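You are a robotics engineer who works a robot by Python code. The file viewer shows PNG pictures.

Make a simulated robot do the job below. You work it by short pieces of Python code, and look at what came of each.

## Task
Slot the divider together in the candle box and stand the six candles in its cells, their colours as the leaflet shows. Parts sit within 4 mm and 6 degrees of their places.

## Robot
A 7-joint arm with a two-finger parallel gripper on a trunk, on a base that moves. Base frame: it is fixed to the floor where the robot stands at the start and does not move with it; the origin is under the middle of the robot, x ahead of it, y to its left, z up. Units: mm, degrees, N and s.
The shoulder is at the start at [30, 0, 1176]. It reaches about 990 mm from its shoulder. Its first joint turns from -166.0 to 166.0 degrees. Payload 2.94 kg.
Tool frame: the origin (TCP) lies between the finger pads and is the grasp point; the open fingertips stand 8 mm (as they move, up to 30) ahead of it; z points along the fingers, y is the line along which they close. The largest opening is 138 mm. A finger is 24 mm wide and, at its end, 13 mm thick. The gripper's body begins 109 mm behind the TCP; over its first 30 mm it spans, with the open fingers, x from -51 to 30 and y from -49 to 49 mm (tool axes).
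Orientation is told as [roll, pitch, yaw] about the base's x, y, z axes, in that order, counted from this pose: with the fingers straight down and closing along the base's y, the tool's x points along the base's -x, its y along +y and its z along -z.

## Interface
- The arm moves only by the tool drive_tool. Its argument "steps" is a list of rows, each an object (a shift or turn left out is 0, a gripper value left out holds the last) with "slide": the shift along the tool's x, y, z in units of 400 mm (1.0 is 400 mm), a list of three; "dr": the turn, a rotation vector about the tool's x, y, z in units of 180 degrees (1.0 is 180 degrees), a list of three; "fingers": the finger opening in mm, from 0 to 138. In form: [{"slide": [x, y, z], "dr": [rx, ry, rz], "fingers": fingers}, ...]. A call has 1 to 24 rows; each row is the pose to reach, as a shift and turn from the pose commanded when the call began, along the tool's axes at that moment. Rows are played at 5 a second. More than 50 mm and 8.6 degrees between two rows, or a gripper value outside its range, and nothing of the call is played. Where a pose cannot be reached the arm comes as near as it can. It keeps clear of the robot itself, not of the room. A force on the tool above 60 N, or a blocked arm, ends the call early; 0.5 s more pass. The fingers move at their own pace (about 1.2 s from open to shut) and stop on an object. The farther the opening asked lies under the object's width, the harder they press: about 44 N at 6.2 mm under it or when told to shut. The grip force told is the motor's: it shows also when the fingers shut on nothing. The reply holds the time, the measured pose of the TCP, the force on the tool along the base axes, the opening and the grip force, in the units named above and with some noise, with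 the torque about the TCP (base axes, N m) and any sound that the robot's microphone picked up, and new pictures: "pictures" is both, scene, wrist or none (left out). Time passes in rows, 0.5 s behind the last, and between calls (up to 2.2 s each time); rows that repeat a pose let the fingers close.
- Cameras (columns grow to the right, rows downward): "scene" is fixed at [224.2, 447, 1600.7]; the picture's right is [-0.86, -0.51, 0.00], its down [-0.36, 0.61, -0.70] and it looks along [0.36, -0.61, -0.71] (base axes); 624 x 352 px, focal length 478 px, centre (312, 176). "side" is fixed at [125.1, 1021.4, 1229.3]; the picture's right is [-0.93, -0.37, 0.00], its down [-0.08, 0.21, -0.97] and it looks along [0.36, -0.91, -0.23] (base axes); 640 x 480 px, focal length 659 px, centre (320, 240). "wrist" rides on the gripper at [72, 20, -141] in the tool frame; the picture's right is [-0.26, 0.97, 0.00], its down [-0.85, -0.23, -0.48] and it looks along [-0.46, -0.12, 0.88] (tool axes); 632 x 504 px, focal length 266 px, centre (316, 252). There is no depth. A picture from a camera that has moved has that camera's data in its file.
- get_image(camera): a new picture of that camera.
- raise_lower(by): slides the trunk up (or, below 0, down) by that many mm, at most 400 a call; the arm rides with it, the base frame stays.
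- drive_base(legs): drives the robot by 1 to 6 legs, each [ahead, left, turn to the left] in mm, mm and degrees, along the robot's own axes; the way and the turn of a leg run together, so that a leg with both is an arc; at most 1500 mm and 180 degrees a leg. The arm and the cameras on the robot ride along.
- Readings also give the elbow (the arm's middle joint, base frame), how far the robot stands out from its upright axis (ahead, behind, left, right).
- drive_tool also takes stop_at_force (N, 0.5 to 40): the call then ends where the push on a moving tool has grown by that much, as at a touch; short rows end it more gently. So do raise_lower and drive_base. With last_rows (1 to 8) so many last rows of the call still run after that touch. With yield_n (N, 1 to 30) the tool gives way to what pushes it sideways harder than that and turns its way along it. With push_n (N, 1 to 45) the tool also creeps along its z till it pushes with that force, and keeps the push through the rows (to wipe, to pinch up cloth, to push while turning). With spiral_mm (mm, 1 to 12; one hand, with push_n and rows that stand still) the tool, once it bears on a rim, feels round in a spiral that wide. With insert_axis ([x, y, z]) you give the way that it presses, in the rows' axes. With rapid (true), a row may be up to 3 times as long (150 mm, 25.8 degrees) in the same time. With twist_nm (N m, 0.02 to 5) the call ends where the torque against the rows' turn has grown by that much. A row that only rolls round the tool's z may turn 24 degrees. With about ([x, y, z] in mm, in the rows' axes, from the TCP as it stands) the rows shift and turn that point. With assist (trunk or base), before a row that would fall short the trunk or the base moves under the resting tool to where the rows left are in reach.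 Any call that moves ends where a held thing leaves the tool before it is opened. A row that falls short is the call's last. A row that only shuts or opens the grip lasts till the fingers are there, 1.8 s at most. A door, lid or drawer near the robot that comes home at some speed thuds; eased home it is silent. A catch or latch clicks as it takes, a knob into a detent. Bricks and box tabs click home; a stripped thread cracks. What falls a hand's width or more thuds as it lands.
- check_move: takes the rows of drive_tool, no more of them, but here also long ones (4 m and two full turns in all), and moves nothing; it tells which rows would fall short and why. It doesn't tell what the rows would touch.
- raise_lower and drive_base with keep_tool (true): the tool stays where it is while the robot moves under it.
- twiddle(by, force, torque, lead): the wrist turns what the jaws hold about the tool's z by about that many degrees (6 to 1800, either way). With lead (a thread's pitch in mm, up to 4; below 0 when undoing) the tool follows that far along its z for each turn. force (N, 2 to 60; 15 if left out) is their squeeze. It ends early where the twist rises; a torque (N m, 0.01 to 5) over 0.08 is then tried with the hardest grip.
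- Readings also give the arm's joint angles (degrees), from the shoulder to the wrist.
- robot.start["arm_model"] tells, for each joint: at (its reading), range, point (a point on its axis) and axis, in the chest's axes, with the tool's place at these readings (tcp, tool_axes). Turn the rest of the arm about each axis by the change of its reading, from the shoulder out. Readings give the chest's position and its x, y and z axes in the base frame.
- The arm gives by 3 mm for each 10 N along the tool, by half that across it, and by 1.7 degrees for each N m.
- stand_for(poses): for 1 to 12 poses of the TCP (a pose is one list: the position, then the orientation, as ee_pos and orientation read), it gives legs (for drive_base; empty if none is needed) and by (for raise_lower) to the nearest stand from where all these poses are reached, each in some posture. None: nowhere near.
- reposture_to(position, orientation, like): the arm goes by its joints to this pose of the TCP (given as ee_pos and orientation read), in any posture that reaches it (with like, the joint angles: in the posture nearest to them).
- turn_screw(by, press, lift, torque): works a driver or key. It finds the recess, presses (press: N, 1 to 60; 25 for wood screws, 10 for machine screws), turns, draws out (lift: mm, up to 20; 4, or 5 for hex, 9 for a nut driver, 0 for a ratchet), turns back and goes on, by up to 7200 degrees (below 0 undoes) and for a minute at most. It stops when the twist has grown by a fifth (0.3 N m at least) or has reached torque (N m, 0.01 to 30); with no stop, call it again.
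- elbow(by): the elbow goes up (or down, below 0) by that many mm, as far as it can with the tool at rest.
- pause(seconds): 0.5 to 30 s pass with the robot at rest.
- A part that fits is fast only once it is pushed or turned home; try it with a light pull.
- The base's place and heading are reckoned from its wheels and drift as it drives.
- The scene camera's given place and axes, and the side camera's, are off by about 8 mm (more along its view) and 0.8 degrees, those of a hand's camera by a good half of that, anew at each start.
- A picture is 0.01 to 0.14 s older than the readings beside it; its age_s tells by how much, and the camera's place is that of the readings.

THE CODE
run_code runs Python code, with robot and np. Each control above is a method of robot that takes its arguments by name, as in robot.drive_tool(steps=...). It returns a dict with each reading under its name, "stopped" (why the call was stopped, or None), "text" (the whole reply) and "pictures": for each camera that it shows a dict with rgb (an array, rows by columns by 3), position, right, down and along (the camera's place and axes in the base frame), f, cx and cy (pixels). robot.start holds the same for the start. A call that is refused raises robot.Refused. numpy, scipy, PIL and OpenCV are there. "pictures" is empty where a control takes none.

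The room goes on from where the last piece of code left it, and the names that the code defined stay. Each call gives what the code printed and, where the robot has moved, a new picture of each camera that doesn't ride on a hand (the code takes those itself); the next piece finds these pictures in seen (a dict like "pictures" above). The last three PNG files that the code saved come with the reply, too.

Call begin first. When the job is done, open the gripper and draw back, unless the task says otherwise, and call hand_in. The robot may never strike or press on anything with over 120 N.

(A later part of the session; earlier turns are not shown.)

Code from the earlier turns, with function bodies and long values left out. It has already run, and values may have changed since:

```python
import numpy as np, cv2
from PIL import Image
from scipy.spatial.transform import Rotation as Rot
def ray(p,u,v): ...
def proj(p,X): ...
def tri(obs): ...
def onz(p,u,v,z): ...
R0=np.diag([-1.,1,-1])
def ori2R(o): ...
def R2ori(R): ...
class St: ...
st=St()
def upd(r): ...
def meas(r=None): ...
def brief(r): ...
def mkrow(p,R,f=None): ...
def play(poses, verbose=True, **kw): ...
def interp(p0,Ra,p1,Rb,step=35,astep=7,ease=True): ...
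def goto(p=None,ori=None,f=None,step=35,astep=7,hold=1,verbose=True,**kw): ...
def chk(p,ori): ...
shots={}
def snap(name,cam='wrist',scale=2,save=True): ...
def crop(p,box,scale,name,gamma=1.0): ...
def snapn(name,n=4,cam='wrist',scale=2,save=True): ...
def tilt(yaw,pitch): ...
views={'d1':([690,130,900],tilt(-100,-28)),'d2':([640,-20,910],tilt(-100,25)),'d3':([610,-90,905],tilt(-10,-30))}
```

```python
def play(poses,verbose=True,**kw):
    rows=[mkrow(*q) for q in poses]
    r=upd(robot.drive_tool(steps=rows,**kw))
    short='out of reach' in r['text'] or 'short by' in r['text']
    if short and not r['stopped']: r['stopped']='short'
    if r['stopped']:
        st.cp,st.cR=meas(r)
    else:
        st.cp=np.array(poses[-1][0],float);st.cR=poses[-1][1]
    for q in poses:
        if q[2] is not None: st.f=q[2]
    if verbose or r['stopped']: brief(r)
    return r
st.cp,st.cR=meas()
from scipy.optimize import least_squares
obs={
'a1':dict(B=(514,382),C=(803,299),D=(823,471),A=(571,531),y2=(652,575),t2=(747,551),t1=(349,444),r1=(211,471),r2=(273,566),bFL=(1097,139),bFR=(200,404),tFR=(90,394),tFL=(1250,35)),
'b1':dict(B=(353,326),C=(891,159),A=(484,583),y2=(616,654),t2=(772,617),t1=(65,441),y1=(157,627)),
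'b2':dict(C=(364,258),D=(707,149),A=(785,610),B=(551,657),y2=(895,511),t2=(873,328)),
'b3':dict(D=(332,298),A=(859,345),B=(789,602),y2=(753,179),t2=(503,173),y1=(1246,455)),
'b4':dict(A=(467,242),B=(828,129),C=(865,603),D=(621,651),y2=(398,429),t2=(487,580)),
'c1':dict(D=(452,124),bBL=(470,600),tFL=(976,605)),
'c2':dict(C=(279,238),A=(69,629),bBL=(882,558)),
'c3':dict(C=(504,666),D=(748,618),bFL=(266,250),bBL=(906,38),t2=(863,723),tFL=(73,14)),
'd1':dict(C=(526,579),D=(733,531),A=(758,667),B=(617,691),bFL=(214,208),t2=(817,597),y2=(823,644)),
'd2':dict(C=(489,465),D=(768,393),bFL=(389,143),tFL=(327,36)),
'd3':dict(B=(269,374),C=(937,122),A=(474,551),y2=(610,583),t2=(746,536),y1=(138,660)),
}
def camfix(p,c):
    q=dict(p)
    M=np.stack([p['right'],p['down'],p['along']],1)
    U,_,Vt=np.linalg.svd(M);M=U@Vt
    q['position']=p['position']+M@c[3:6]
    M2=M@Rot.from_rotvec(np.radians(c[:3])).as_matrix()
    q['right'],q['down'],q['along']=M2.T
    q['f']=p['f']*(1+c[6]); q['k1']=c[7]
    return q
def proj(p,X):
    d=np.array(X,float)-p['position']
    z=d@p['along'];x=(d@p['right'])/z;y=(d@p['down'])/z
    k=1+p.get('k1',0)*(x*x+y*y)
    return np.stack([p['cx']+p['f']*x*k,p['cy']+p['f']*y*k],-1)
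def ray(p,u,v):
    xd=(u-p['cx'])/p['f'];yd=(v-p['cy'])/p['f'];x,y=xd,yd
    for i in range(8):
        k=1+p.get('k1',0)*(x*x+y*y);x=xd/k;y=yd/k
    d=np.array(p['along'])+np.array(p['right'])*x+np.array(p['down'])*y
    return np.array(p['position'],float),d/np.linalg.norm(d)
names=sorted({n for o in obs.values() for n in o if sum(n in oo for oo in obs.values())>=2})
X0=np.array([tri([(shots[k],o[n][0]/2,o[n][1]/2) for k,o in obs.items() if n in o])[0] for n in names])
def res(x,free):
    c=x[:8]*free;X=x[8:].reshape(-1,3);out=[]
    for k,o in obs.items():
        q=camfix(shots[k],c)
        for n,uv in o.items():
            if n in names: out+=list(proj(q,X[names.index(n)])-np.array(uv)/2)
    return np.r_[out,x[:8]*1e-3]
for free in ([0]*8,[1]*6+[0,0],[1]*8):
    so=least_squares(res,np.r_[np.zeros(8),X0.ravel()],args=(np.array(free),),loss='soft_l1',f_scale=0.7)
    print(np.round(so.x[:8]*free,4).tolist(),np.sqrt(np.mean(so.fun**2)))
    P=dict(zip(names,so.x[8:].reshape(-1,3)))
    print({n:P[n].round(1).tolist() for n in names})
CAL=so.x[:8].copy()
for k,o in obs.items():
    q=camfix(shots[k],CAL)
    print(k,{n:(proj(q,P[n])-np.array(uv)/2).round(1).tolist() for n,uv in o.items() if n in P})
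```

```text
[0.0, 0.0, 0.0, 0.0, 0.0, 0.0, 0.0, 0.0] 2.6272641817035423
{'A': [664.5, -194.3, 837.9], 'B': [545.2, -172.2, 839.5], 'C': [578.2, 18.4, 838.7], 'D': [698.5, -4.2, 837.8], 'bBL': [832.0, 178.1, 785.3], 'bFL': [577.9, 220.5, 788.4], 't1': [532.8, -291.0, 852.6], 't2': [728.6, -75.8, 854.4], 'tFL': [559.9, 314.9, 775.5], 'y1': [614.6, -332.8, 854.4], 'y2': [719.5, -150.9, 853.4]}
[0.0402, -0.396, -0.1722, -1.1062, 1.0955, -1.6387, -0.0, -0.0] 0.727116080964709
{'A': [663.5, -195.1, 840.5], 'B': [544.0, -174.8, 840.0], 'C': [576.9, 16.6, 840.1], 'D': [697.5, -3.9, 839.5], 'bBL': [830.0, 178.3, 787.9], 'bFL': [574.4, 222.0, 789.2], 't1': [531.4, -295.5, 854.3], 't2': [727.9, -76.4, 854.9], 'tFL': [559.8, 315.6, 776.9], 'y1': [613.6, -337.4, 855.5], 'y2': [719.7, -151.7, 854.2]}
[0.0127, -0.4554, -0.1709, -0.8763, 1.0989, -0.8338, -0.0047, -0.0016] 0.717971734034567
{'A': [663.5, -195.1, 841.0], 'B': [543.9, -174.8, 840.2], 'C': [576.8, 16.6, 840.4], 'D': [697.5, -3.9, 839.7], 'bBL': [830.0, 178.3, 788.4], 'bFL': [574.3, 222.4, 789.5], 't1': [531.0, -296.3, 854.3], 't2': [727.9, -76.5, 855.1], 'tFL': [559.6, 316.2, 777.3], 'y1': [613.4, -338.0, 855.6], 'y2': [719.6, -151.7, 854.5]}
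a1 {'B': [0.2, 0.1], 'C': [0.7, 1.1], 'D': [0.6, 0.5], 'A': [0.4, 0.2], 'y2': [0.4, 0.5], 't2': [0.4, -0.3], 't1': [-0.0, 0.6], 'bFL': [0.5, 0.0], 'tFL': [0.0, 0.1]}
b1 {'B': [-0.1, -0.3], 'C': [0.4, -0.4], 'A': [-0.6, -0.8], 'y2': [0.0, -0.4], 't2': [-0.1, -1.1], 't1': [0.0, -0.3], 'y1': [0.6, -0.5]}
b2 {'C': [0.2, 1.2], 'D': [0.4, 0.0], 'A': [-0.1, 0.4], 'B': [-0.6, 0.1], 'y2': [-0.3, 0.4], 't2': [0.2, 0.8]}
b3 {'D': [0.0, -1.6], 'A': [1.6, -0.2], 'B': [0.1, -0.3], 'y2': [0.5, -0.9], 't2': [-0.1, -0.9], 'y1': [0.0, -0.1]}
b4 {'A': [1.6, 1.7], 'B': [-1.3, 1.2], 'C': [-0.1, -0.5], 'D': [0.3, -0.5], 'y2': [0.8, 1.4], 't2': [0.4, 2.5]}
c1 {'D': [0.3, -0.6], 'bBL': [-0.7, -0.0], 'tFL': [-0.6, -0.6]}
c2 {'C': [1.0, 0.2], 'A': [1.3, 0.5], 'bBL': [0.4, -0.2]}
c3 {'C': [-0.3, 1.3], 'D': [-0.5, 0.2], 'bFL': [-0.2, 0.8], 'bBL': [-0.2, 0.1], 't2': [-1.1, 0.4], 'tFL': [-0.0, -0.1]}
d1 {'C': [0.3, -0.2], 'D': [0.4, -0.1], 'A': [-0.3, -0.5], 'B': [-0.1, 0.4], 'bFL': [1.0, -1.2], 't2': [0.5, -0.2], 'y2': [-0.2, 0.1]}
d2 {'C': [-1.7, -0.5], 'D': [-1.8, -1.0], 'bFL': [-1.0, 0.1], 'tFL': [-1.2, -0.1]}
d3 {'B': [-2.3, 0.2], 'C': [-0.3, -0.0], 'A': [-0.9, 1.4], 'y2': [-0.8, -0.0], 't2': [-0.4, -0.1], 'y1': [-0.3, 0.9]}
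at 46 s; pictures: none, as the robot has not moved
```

```python
def posefix(q,e,tcp):
    # small world-frame pose error about the tcp
    q=dict(q);Rm=Rot.from_rotvec(np.radians(e[:3])).as_matrix()
    q['position']=tcp+Rm@(q['position']-tcp)+e[3:]
    for k in('right','down','along'): q[k]=Rm@q[k]
    return q
vk=list(obs)
def res2(x):
    c=x[:8];E=x[8:8+6*len(vk)].reshape(-1,6);X=x[8+6*len(vk):].reshape(-1,3);out=[]
    for k,e in zip(vk,E):
        q=posefix(camfix(shots[k],c),e,shots[k]['ee'][0])
        for n,uv in obs[k].items():
            if n in names: out+=list((proj(q,X[names.index(n)])-np.array(uv)/2)/0.35)
    return np.r_[out,(E/np.array([.15,.15,.15,.6,.6,.6])).ravel(),c/np.array([.5,.5,.5,4,4,4,.003,.003])]
so=least_squares(res2,np.r_[CAL,np.zeros(6*len(vk)),np.array([P[n] for n in names]).ravel()],loss='soft_l1',f_scale=2)
CAL=so.x[:8];E=so.x[8:8+6*len(vk)].reshape(-1,6);P=dict(zip(names,so.x[8+6*len(vk):].reshape(-1,3)))
print(CAL.round(4).tolist());
for k,e in zip(vk,E):print(k,e)
print({n:P[n].round(1).tolist() for n in names})
nr=len(so.fun)-6*len(vk)-8;print(np.sqrt(np.mean(so.fun[:nr]**2))*0.35)
V={k:posefix(camfix(shots[k],CAL),e,shots[k]['ee'][0]) for k,e in zip(vk,E)}
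for a,b in('AB','BC','CD','DA'):
    d=P[a]-P[b];print(a,b,np.linalg.norm(d),np.degrees(np.arctan2(d[1],d[0])))
BC=(P['A']+P['B']+P['C']+P['D'])/4
d=(P['C']-P['B'])+(P['D']-P['A']);BY=np.degrees(np.arctan2(d[1],d[0]))-90
print(BC,BY)
def Rz(a): return Rot.from_euler('z',a,degrees=True).as_matrix()
def b2w(v): 
    v=np.array(v,float);return v@Rz(BY).T+np.array([BC[0],BC[1],0])
def w2b(v):
    v=np.array(v,float);return (v-np.array([BC[0],BC[1],0]))@Rz(BY)
from PIL import ImageDraw
def ortho(q,org,eu,ev,ur,vr,ppm=6,grid=10,gamma=0.7,lab=''):
    # picture of plane org+u*eu+v*ev (world); u to right, v up
    us=np.arange(ur[0],ur[1],1/ppm)+0.5/ppm;vs=np.arange(vr[1],vr[0],-1/ppm)-0.5/ppm
    U,Vv=np.meshgrid(us,vs)
    X=np.array(org)+U[...,None]*np.array(eu)+Vv[...,None]*np.array(ev)
    uv=(proj(q,X)-0.5).astype(np.float32)
    a=cv2.remap(q['rgb'],uv[...,0],uv[...,1],cv2.INTER_CUBIC)
    a=(255*(a/255.)**gamma).astype(np.uint8)
    im=Image.fromarray(a);dr=ImageDraw.Draw(im)
    if grid:
        for u in np.arange(np.ceil(ur[0]/grid)*grid,ur[1],grid):
            x=(u-ur[0])*ppm;dr.line([x,0,x,8],fill=(0,255,255));dr.text((x+2,8),'%g'%u,fill=(0,255,255))
            for v in np.arange(np.ceil(vr[0]/grid)*grid,vr[1],grid):
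                y=(vr[1]-v)*ppm;dr.line([x-2,y,x+2,y],fill=(0,255,255));dr.line([x,y-2,x,y+2],fill=(0,255,255))
        for v in np.arange(np.ceil(vr[0]/grid)*grid,vr[1],grid):
            y=(vr[1]-v)*ppm;dr.text((2,y-5),'%g'%v,fill=(0,255,255))
    dr.text((im.width-60,im.height-14),lab,fill=(255,255,0))
    return im
def stack(ims,name,cols=1):
    w=max(i.width for i in ims);h=max(i.height for i in ims);rows=(len(ims)+cols-1)//cols
    o=Image.new('RGB',((w+4)*cols,(h+4)*rows))
    for i,im in enumerate(ims): o.paste(im,((i%cols)*(w+4),(i//cols)*(h+4)))
    o.save(name+'.png')
ex,ey,ez=Rz(BY).T
# top view: right = -y_box, up = +x_box
stack([ortho(V[k],b2w([0,0,BC[2]]),-ey,ex,(-110,110),(-72,72),ppm=4,lab=k) for k in('b1','b2','b3','b4')],'o1',2)
stack([ortho(V[k],b2w([0,0,835]),-ey,ex,(-280,-120),(-110,110),ppm=4,lab=k) for k in('c1','c2','c3')],'o2',3)
```

```text
[0.0789, -0.5525, -0.1754, -0.4347, 1.1816, -0.9187, -0.0015, -0.0004]
a1 [ 0.13 -0.07  0.01  0.45  0.18  0.61]
b1 [ 0.05  0.08 -0.08 -0.18  0.09 -0.25]
b2 [ 0.04 -0.04 -0.03 -0.01 -0.34  0.06]
b3 [-0.11 -0.05 -0.06  0.74 -0.22  0.19]
b4 [ 0.03 -0.15  0.17  0.31  0.67 -0.75]
c1 [ 0.01 -0.02 -0.03 -0.27 -0.49  0.4 ]
c2 [-0.01 -0.04  0.09  0.4   0.47 -0.5 ]
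c3 [-0.05  0.08  0.03 -0.57 -0.42  0.14]
d1 [-0.06 -0.04 -0.03  0.6  -0.11 -0.16]
d2 [ 0.09  0.05  0.03 -0.81  0.76  0.  ]
d3 [-0.07  0.06 -0.05 -0.74 -0.46  0.19]
{'A': [663.8, -195.2, 840.0], 'B': [544.1, -174.6, 839.7], 'C': [577.1, 16.7, 839.6], 'D': [697.4, -4.1, 839.6], 'bBL': [828.5, 177.6, 789.2], 'bFL': [574.9, 221.8, 790.4], 't1': [531.0, -294.2, 855.1], 't2': [728.1, -76.8, 854.4], 'tFL': [560.3, 314.1, 779.3], 'y1': [613.1, -338.9, 854.5], 'y2': [719.8, -152.0, 853.8]}
0.2969067009067301
A B 121.45631518751665 -9.730980968003129
B C 194.19309699830373 -99.79835422866219
C D 122.06827757005411 170.1572271312087
D A 193.95712697907516 80.02072654581312
[620.61 -89.3  839.75] -9.888758727788158
at 46 s; pictures: o1.png, o2.png
```

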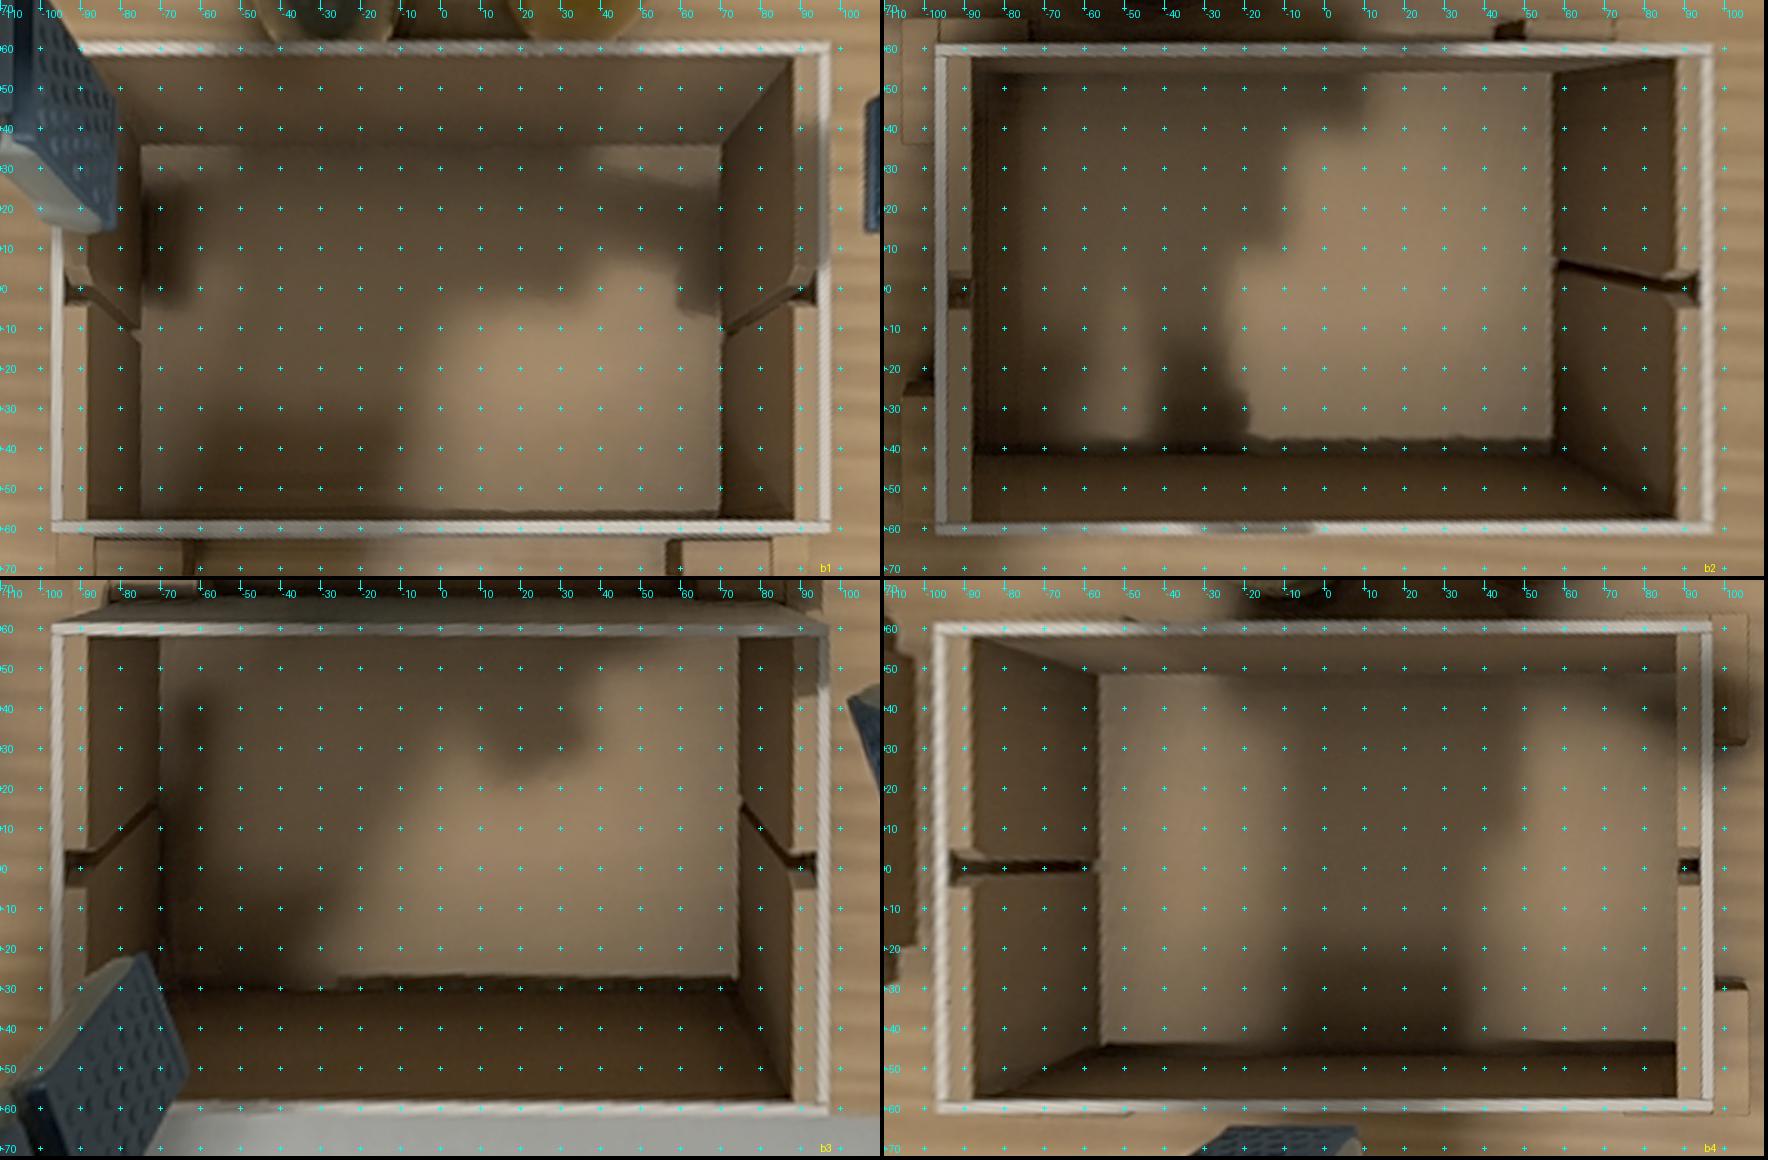

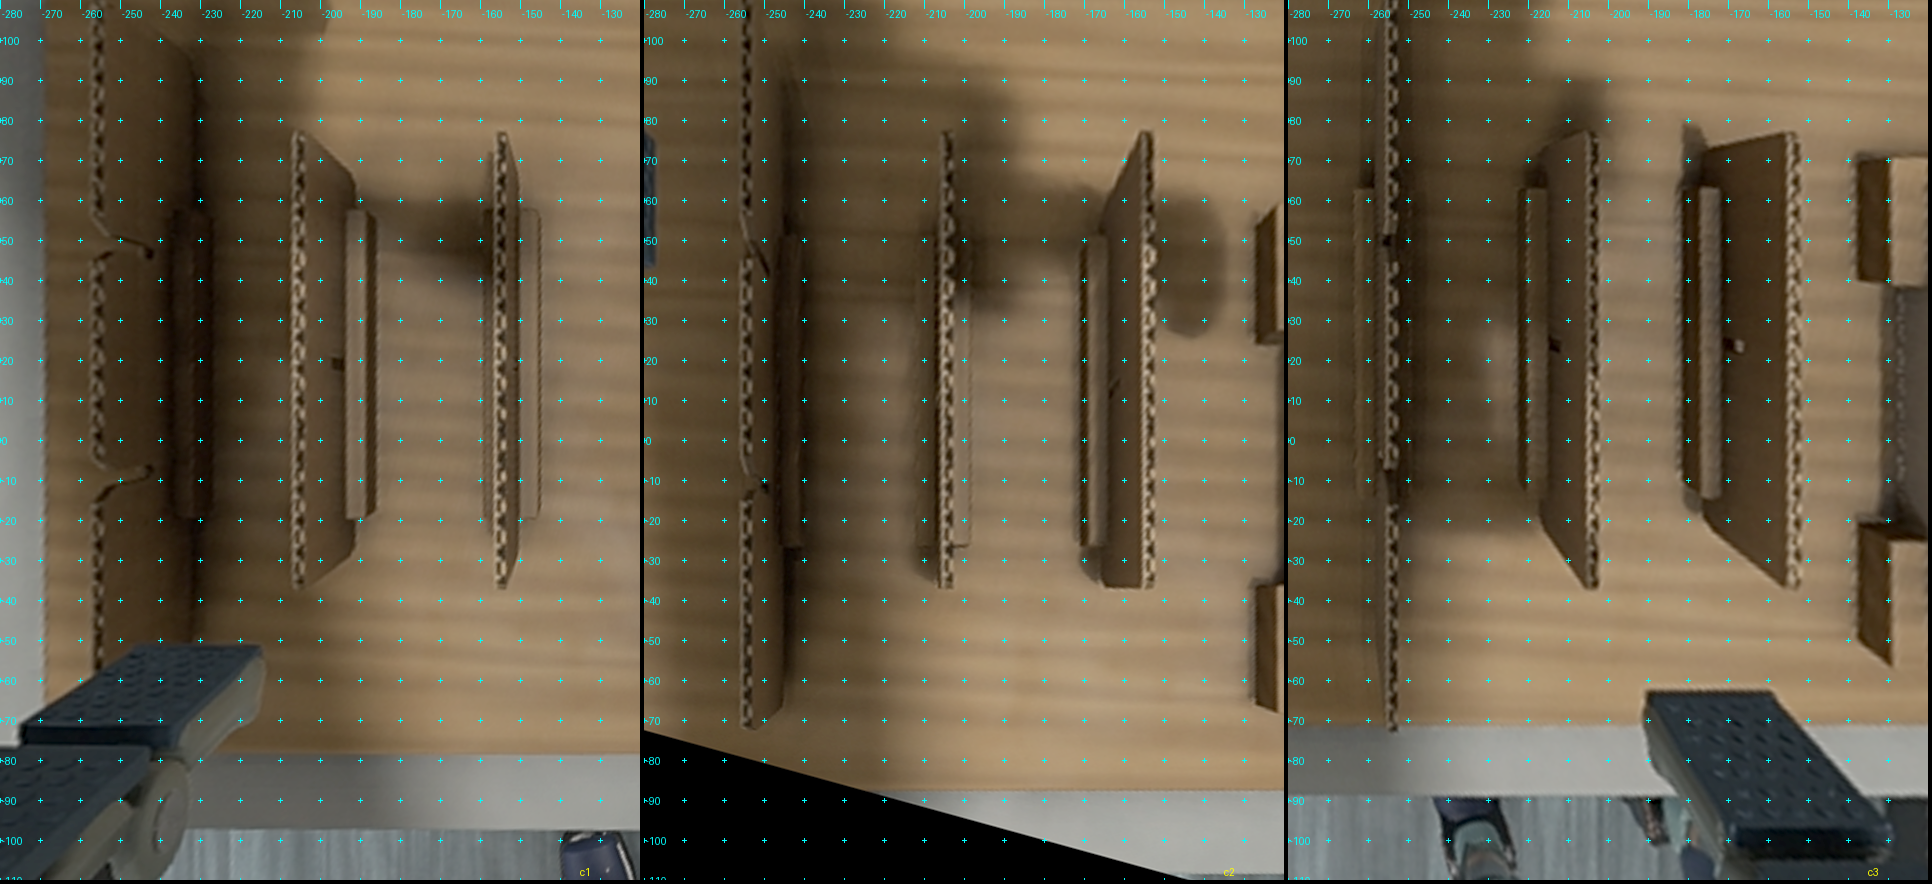

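```python
stack([ortho(V['d1'],b2w([20.5,255.5,0]),ex,ez,(-100,100),(785,845),ppm=7,lab='d1 long'),
ortho(V['d2'],b2w([20.5,252.5,0]),ex,ez,(-100,100),(785,845),ppm=7,lab='d2 long'),
ortho(V['d2'],b2w([20.5,202.5,0]),ex,ez,(-100,100),(785,845),ppm=7,lab='d2 mid')],'o1')
stack([ortho(V['d3'],b2w([20.5,152.5,0]),ex,ez,(-70,70),(785,845),ppm=7,lab='d3 near'),
ortho(V['d1'],b2w([20.5,155.5,0]),ex,ez,(-70,70),(785,845),ppm=7,lab='d1 near'),
ortho(V['b4'],b2w([0,88,0]),ex,ez,(-70,70),(785,845),ppm=7,lab='b4 end'),
ortho(V['b2'],b2w([0,-88,0]),ex,ez,(-70,70),(785,845),ppm=7,lab='b2 end'),
ortho(V['d3'],b2w([0,88,0]),ex,ez,(-70,70),(785,845),ppm=7,lab='d3 end'),
ortho(V['d1'],b2w([0,-88,0]),ex,ez,(-70,70),(785,845),ppm=7,lab='d1 end')],'o2',2)
```

```text
at 46 s; pictures: o1.png, o2.png
```

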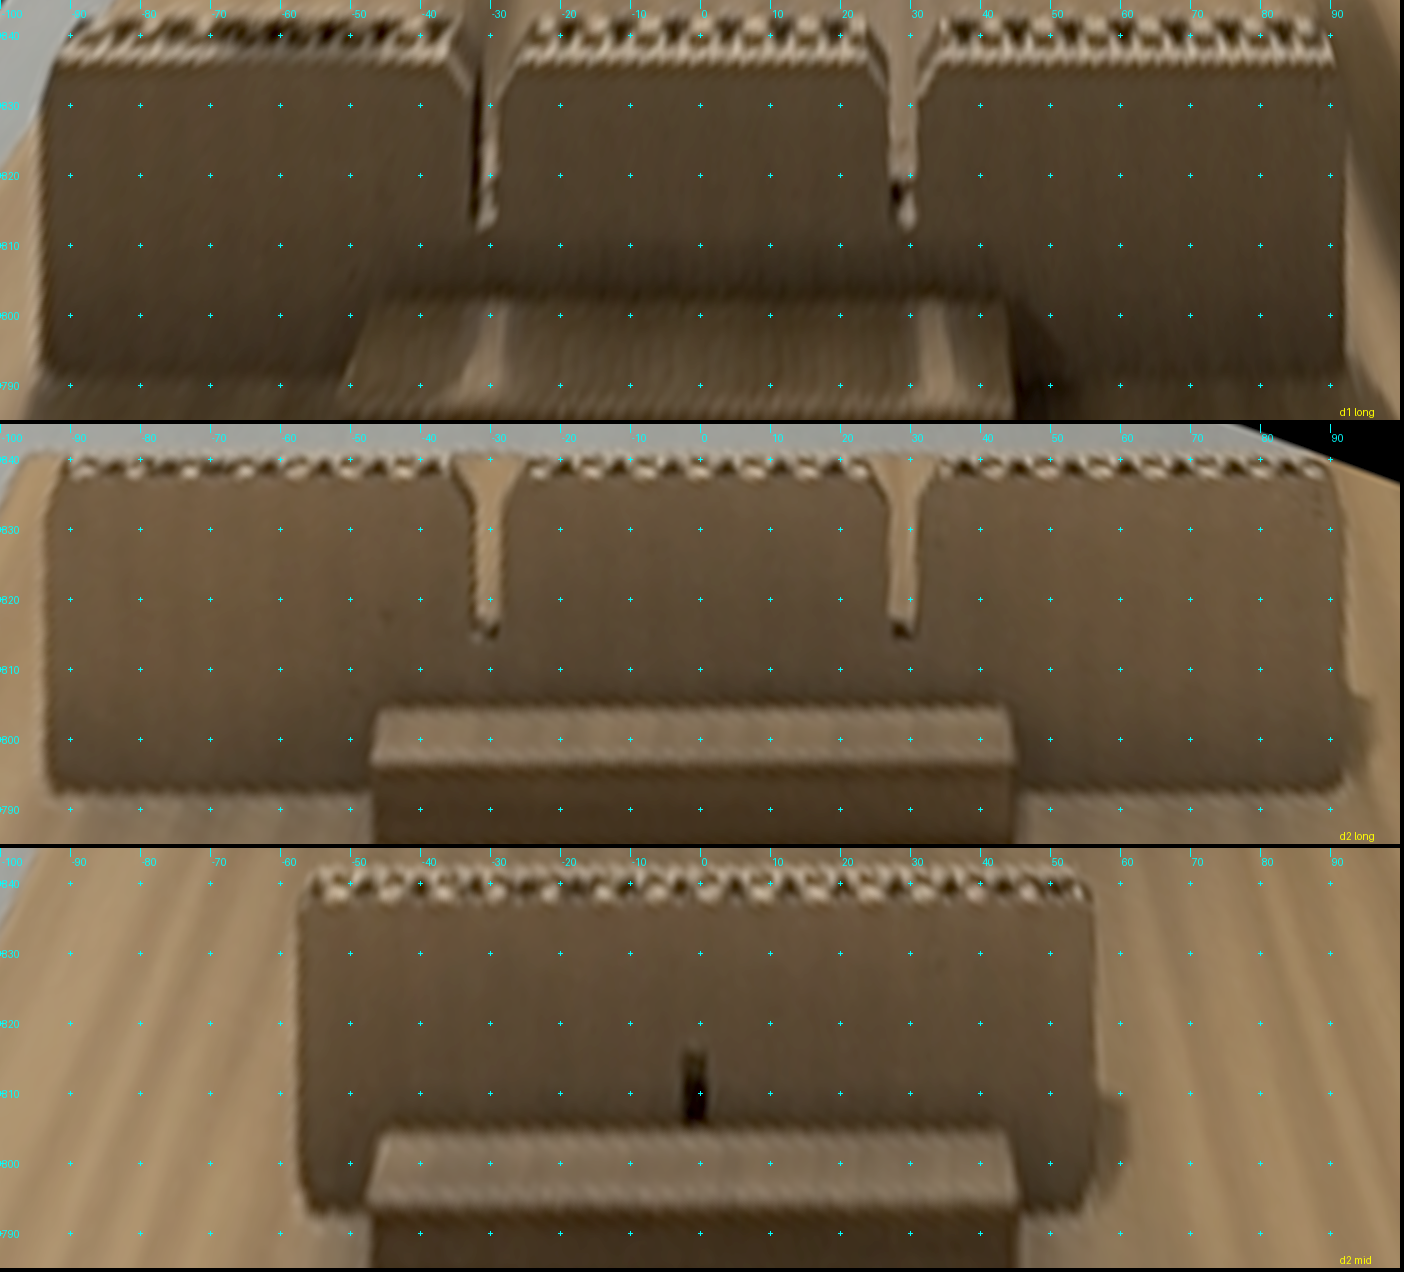

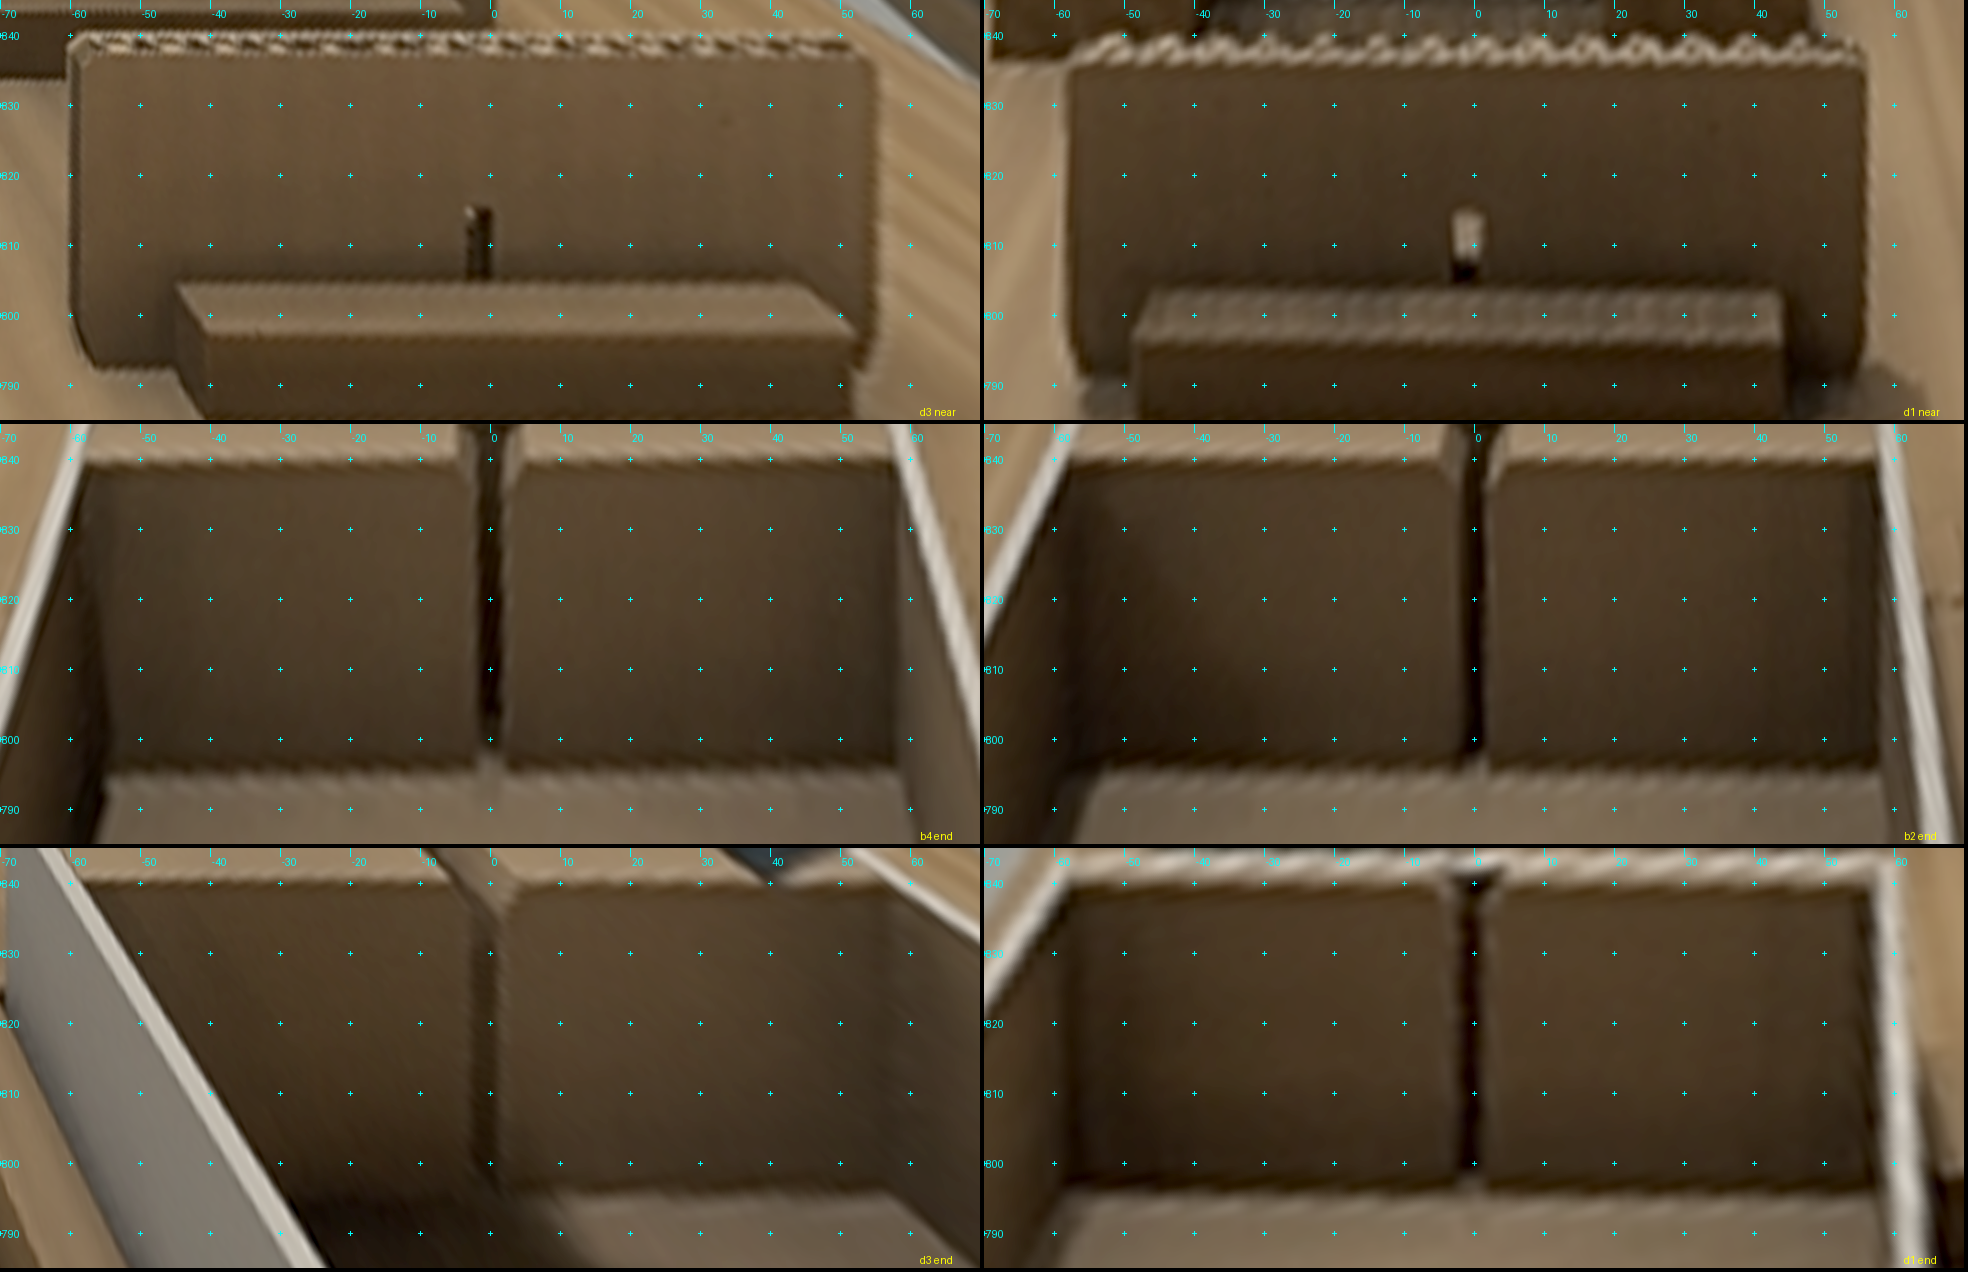

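```python
goto([610,-90,940],None,verbose=False)
goto(b2w([20,200,930]),[0,0,BY],hold=2)
print(st.last['joint angles'],st.last['chest position'])
def toolcam(p):
    # calibrated camera in tool frame
    q=camfix(p,CAL);t,R=p['ee'];o=dict(q)
    o['position']=R.T@(q['position']-t)
    for k in('right','down','along'):o[k]=R.T@q[k]
    return o
TCs=[toolcam(shots[k]) for k in vk]
TC={k:np.mean([t[k] for t in TCs],0) for k in('position','right','down','along')};TC.update({k:TCs[0][k] for k in('f','cx','cy','k1')})
print(TC,np.std([t['position'] for t in TCs],0))
def tv(p):
    q=dict(TC);q['rgb']=p['rgb'];return q
ims=[]
for g in(138,66,50,24,0):
    r=goto(f=g,hold=7)
    p=snapn('g%d'%g,n=1,save=False)
    ims.append(ortho(tv(p),[0,-r['finger_gap']/2,0],[1,0,0],[0,0,-1],(-25,25),(-40,40),ppm=7,gamma=0.5,lab='gap %d'%g))
stack(ims,'o1',5)
crop('g0',(200,120,460,400),4,'o2',0.6)
crop('g24',(200,120,460,400),4,'o3',0.6)
```

```text
t 48.8 pos [673.6, 103.0, 930.0] ori [-0.1, -0.1, -10.1] F [1.0, 0.2, 0.3] M [0.01, -0.01, 0.01] gap 138.0 gf 0.1 stop None
   >> mean force: [-0.02, 0.42, 0.11]
   >> joints allow a turn about the tool's z of: [180.0, -210.0]
[-17.9, 59.6, -18.0, 59.0, 17.1, 63.6, 10.9] [0.6, 0.3, 1173.5]
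{'position': array([  72.38,   18.94, -142.81]), 'right': array([-0.26,  0.96,  0.01]), 'down': array([-0.85, -0.23, -0.47]), 'along': array([-0.46, -0.13,  0.88]), 'f': np.float64(265.1079698616022), 'cx': 316.0, 'cy': 252.0, 'k1': np.float64(-0.00038963503968093355)} [1.2  1.1  0.53]
t 50.5 pos [673.9, 102.9, 930.2] ori [-0.1, -0.2, -10.1] F [-0.4, 0.2, 0.7] M [0.01, 0.02, -0.03] gap 138.0 gf 0.1 stop None
   >> mean force: [-0.05, 0.06, 0.07]
   >> joints allow a turn about the tool's z of: [180.0, -210.0]
t 52.9 pos [673.9, 102.9, 930.2] ori [-0.1, -0.2, -10.1] F [0.2, 0.0, 0.0] M [0.01, 0.0, 0.0] gap 65.2 gf 0.1 stop None
   >> mean force: [0.23, -0.07, -0.12]
   >> joints allow a turn about the tool's z of: [180.0, -210.0]
t 54.9 pos [673.9, 102.9, 930.2] ori [-0.1, -0.2, -10.1] F [0.2, 0.9, -0.2] M [0.01, 0.0, 0.01] gap 49.6 gf 0.5 stop None
   >> mean force: [0.14, 0.02, -0.11]
   >> joints allow a turn about the tool's z of: [180.0, -210.0]
t 57.1 pos [673.9, 102.9, 930.2] ori [-0.1, -0.2, -10.1] F [-0.1, 0.4, 0.3] M [0.01, 0.05, 0.0] gap 23.6 gf 0.1 stop None
   >> mean force: [0.14, 0.06, 0.14]
   >> joints allow a turn about the tool's z of: [180.0, -210.0]
t 59.3 pos [673.8, 102.9, 930.2] ori [-0.1, -0.2, -10.1] F [0.7, -0.4, -0.2] M [0.03, 0.03, 0.01] gap 0.1 gf 34.5 stop None
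   >> mean force: [0.01, 0.06, -0.11]
   >> joints allow a turn about the tool's z of: [180.0, -210.0]
at 59 s; pictures: scene, side, o1.png, o2.png, o3.png
```

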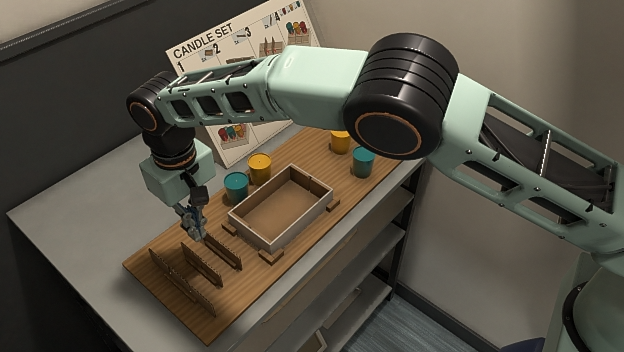

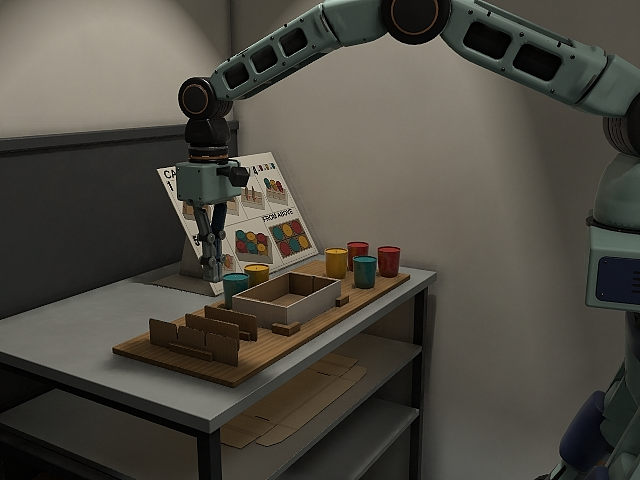

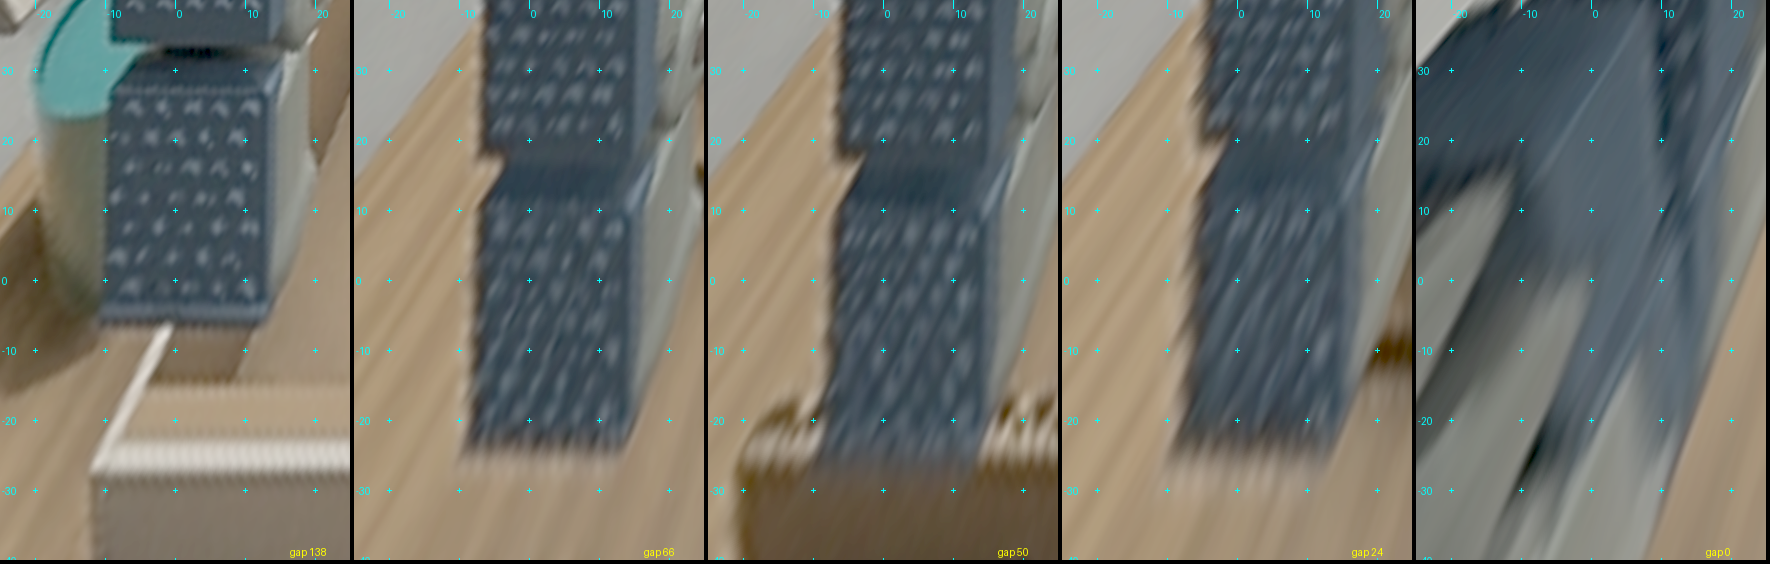

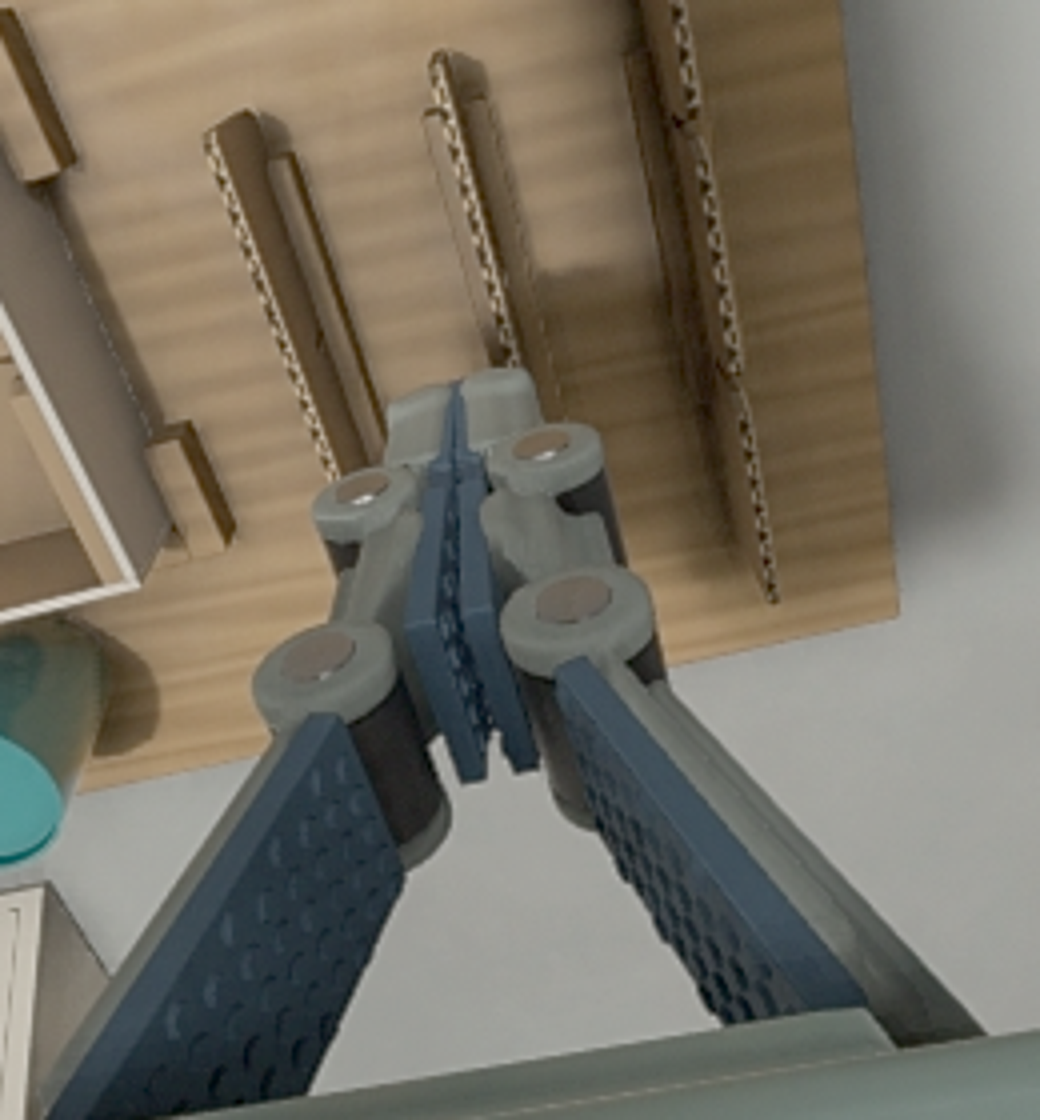

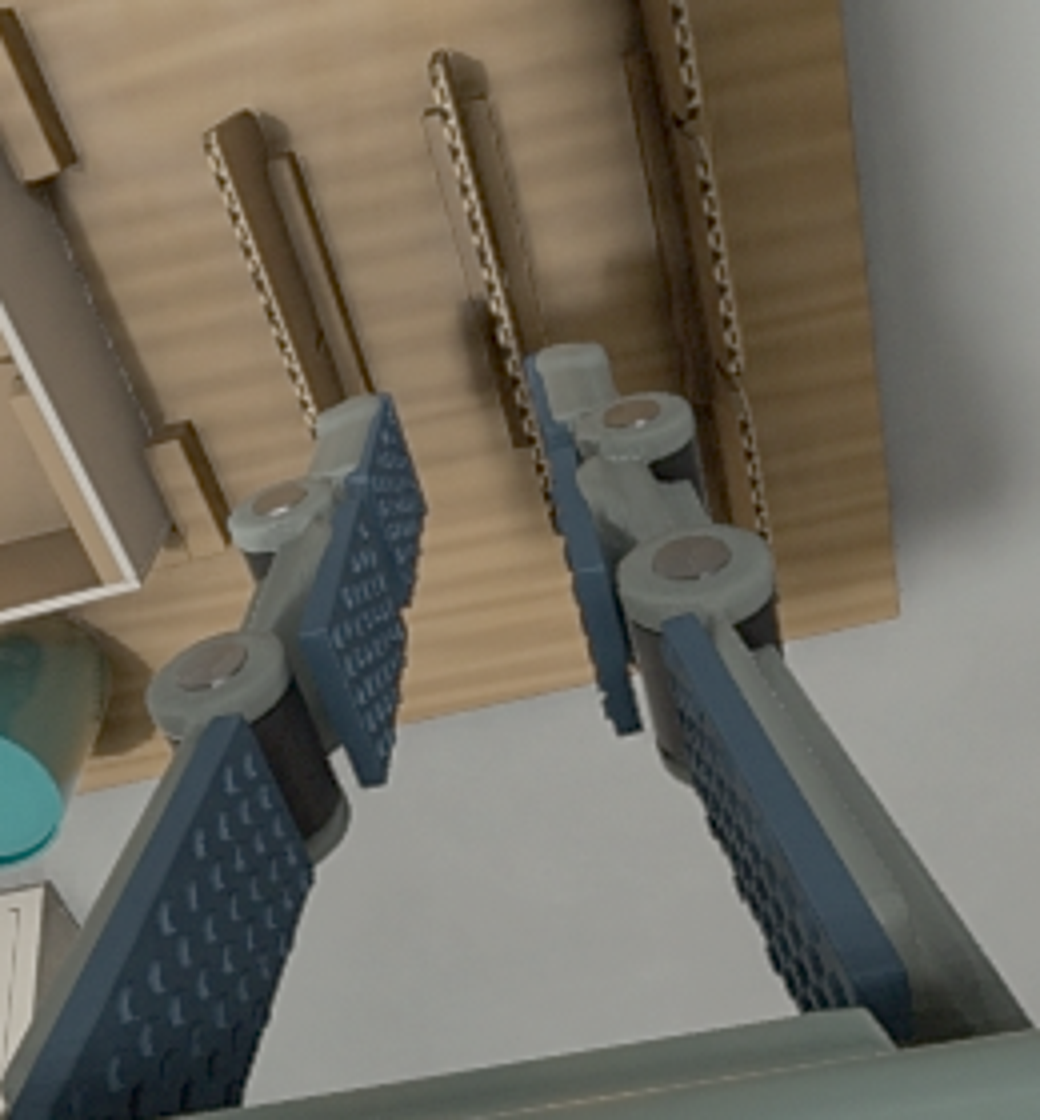

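```python
for k,p in shots.items():
    t,R=p['ee']
    print(k,R.T@(p['position']-t),R.T@p['along']*100,R.T@p['right']*100, t-p['cmd'][0], st.last['chest position'])
```

```text
a1 [  73.29   19.42 -140.81] [-45.98 -12.55  87.91] [-26.28  96.49   0.03] [-0.4 -0.2  0.1] [0.7, 0.3, 1173.5]
leaf [  72.53   17.97 -142.03] [-45.93 -12.35  87.97] [-26.02  96.56  -0.03] [ 1.3  0.4 -1.3] [0.7, 0.3, 1173.5]
b1 [  73.02   19.97 -141.68] [-45.65 -12.58  88.08] [-26.13  96.53   0.25] [ 0.8 -0.9  0.8] [0.7, 0.3, 1173.5]
b2 [  72.1    18.72 -141.13] [-46.04 -12.29  87.91] [-25.83  96.61  -0.01] [-1.1  0.6  0.5] [0.7, 0.3, 1173.5]
b3 [  70.67   19.54 -141.57] [-45.98 -12.51  87.91] [-26.28  96.48  -0.02] [-0.5  0.  -0.7] [0.7, 0.3, 1173.5]
b4 [  74.35   21.05 -140.81] [-46.12 -12.44  87.85] [-26.34  96.47  -0.17] [0.3 1.  1.2] [0.7, 0.3, 1173.5]
c1 [  73.5    20.73 -140.84] [-45.94 -12.39  87.95] [-26.27  96.48  -0.12] [0.4 1.  0.1] [0.7, 0.3, 1173.5]
c2 [  74.22   17.19 -142.06] [-45.89 -12.39  87.98] [-26.06  96.55   0.  ] [1.2 0.8 0. ] [0.7, 0.3, 1173.5]
c3 [  71.38   19.8  -142.12] [-45.65 -12.71  88.07] [-26.25  96.5    0.32] [-0.2  0.3 -0.8] [0.7, 0.3, 1173.5]
d1 [  72.74   18.02 -141.1 ] [-46.01 -12.52  87.91] [-26.11  96.52   0.09] [-0.1 -8.   6.6] [0.7, 0.3, 1173.5]
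d2 [  71.72   20.46 -141.41] [-46.15 -12.17  87.87] [-26.34  96.47  -0.48] [-1.6 -7.4 -9.6] [0.7, 0.3, 1173.5]
d3 [  74.37   19.75 -142.31] [-45.95 -12.53  87.93] [-26.27  96.49   0.02] [  1.1  -5.3 -17.6] [0.7, 0.3, 1173.5]
g138 [  74.16   19.67 -140.19] [-45.85 -12.33  88.02] [-26.22  96.5   -0.15] [-0.76 -1.39  0.2 ] [0.7, 0.3, 1173.5]
g66 [  74.16   19.67 -140.19] [-45.85 -12.33  88.01] [-26.21  96.5   -0.15] [-0.76 -1.39  0.2 ] [0.7, 0.3, 1173.5]
g50 [  74.16   19.67 -140.19] [-45.85 -12.33  88.01] [-26.21  96.5   -0.15] [-0.76 -1.39  0.2 ] [0.7, 0.3, 1173.5]
g24 [  74.16   19.67 -140.19] [-45.85 -12.33  88.01] [-26.22  96.5   -0.15] [-0.76 -1.39  0.2 ] [0.7, 0.3, 1173.5]
g0 [  74.06   19.69 -140.19] [-45.85 -12.33  88.02] [-26.21  96.5   -0.15] [-0.86 -1.39  0.2 ] [0.7, 0.3, 1173.5]
at 59 s; pictures: none, as the robot has not moved
```

```python
NOM={k:np.mean([ (p['ee'][1].T@(p[k]-(p['ee'][0] if k=='position' else 0))) for n,p in shots.items() if n in vk],0) for k in('position','right','down','along')}
def frompose(p,t,R,C=NOM):
    q=dict(p)
    q['position']=t+R@C['position']
    for k in('right','down','along'):q[k]=R@C[k]
    for k in ('f','k1'):
        if k in C:q[k]=C[k]
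    return q
def bundle(src,sig=None,keys=vk):
    def f(x):
        c=x[:8];E=x[8:8+6*len(keys)].reshape(-1,6);X=x[8+6*len(keys):].reshape(-1,3);out=[]
        for k,e in zip(keys,E):
            q=posefix(camfix(src[k],c),e,shots[k]['ee'][0])
            for n,uv in obs[k].items():
                if n in names: out+=list((proj(q,X[names.index(n)])-np.array(uv)/2)/0.35)
        return np.r_[out,(E/np.array(sig)).ravel(),c/np.array([.5,.5,.5,4,4,4,.003,.003])]
    so=least_squares(f,np.r_[CAL,np.zeros(6*len(keys)),np.array([P[n] for n in names]).ravel()],loss='soft_l1',f_scale=2)
    nr=len(so.fun)-6*len(keys)-8
    print('rms',np.sqrt(np.mean(so.fun[:nr]**2))*0.35,'cal',so.x[:8].round(3).tolist())
    return so.x[:8],so.x[8:8+6*len(keys)].reshape(-1,6),dict(zip(names,so.x[8+6*len(keys):].reshape(-1,3)))
srcE={k:frompose(shots[k],*shots[k]['ee']) for k in vk}
for nm,src in(('pic',shots),('ee',srcE)):
    print(nm);c_,E_,P_=bundle(src,[1e-3]*6);c_,E_,P_=bundle(src,[.15,.15,.15,.6,.6,.6]);print(E_.std(0))
print(E_);print({n:P_[n].round(1).tolist() for n in names})
```

```text
pic
rms 0.7406505475493326 cal [0.012, -0.443, -0.173, -0.923, 1.055, -0.994, -0.003, -0.002]
rms 0.2969066475472684 cal [0.079, -0.552, -0.175, -0.435, 1.182, -0.919, -0.001, -0.0]
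[0.07 0.07 0.07 0.52 0.43 0.37]
ee
rms 0.6568944905019097 cal [-0.007, -0.537, -0.198, 0.066, 2.327, -4.825, 0.003, -0.002]
rms 0.3016657006419994 cal [0.069, -0.523, -0.232, -0.054, 1.909, -2.98, -0.001, -0.0]
[0.05 0.08 0.09 0.46 0.33 0.46]
[[ 0.06 -0.13 -0.05  0.6   0.05  0.57]
 [ 0.02  0.12 -0.02  0.03  0.25 -0.19]
 [ 0.01 -0.04  0.13  0.11 -0.6  -0.16]
 [-0.09 -0.01 -0.11 -0.16  0.11  0.32]
 [ 0.03 -0.13  0.09  0.22 -0.02 -1.12]
 [-0.   -0.03 -0.04 -0.27 -0.06 -0.01]
 [-0.05  0.06  0.13 -0.19 -0.43  0.07]
 [ 0.1   0.09  0.04 -0.3  -0.07  0.58]
 [-0.04  0.02 -0.06 -0.14  0.3  -0.11]
 [-0.06 -0.12 -0.15  1.06  0.68 -0.42]
 [-0.03  0.01 -0.07 -0.75 -0.2   0.26]]
{'A': [665.2, -195.1, 841.5], 'B': [545.1, -174.7, 841.1], 'C': [578.0, 17.4, 840.8], 'D': [698.7, -3.5, 841.0], 'bBL': [829.9, 179.1, 790.7], 'bFL': [575.6, 222.9, 791.5], 't1': [532.0, -295.1, 855.9], 't2': [729.6, -76.4, 855.9], 'tFL': [560.9, 315.3, 780.5], 'y1': [614.5, -339.4, 855.9], 'y2': [721.4, -151.7, 855.4]}
at 59 s; pictures: none, as the robot has not moved
```

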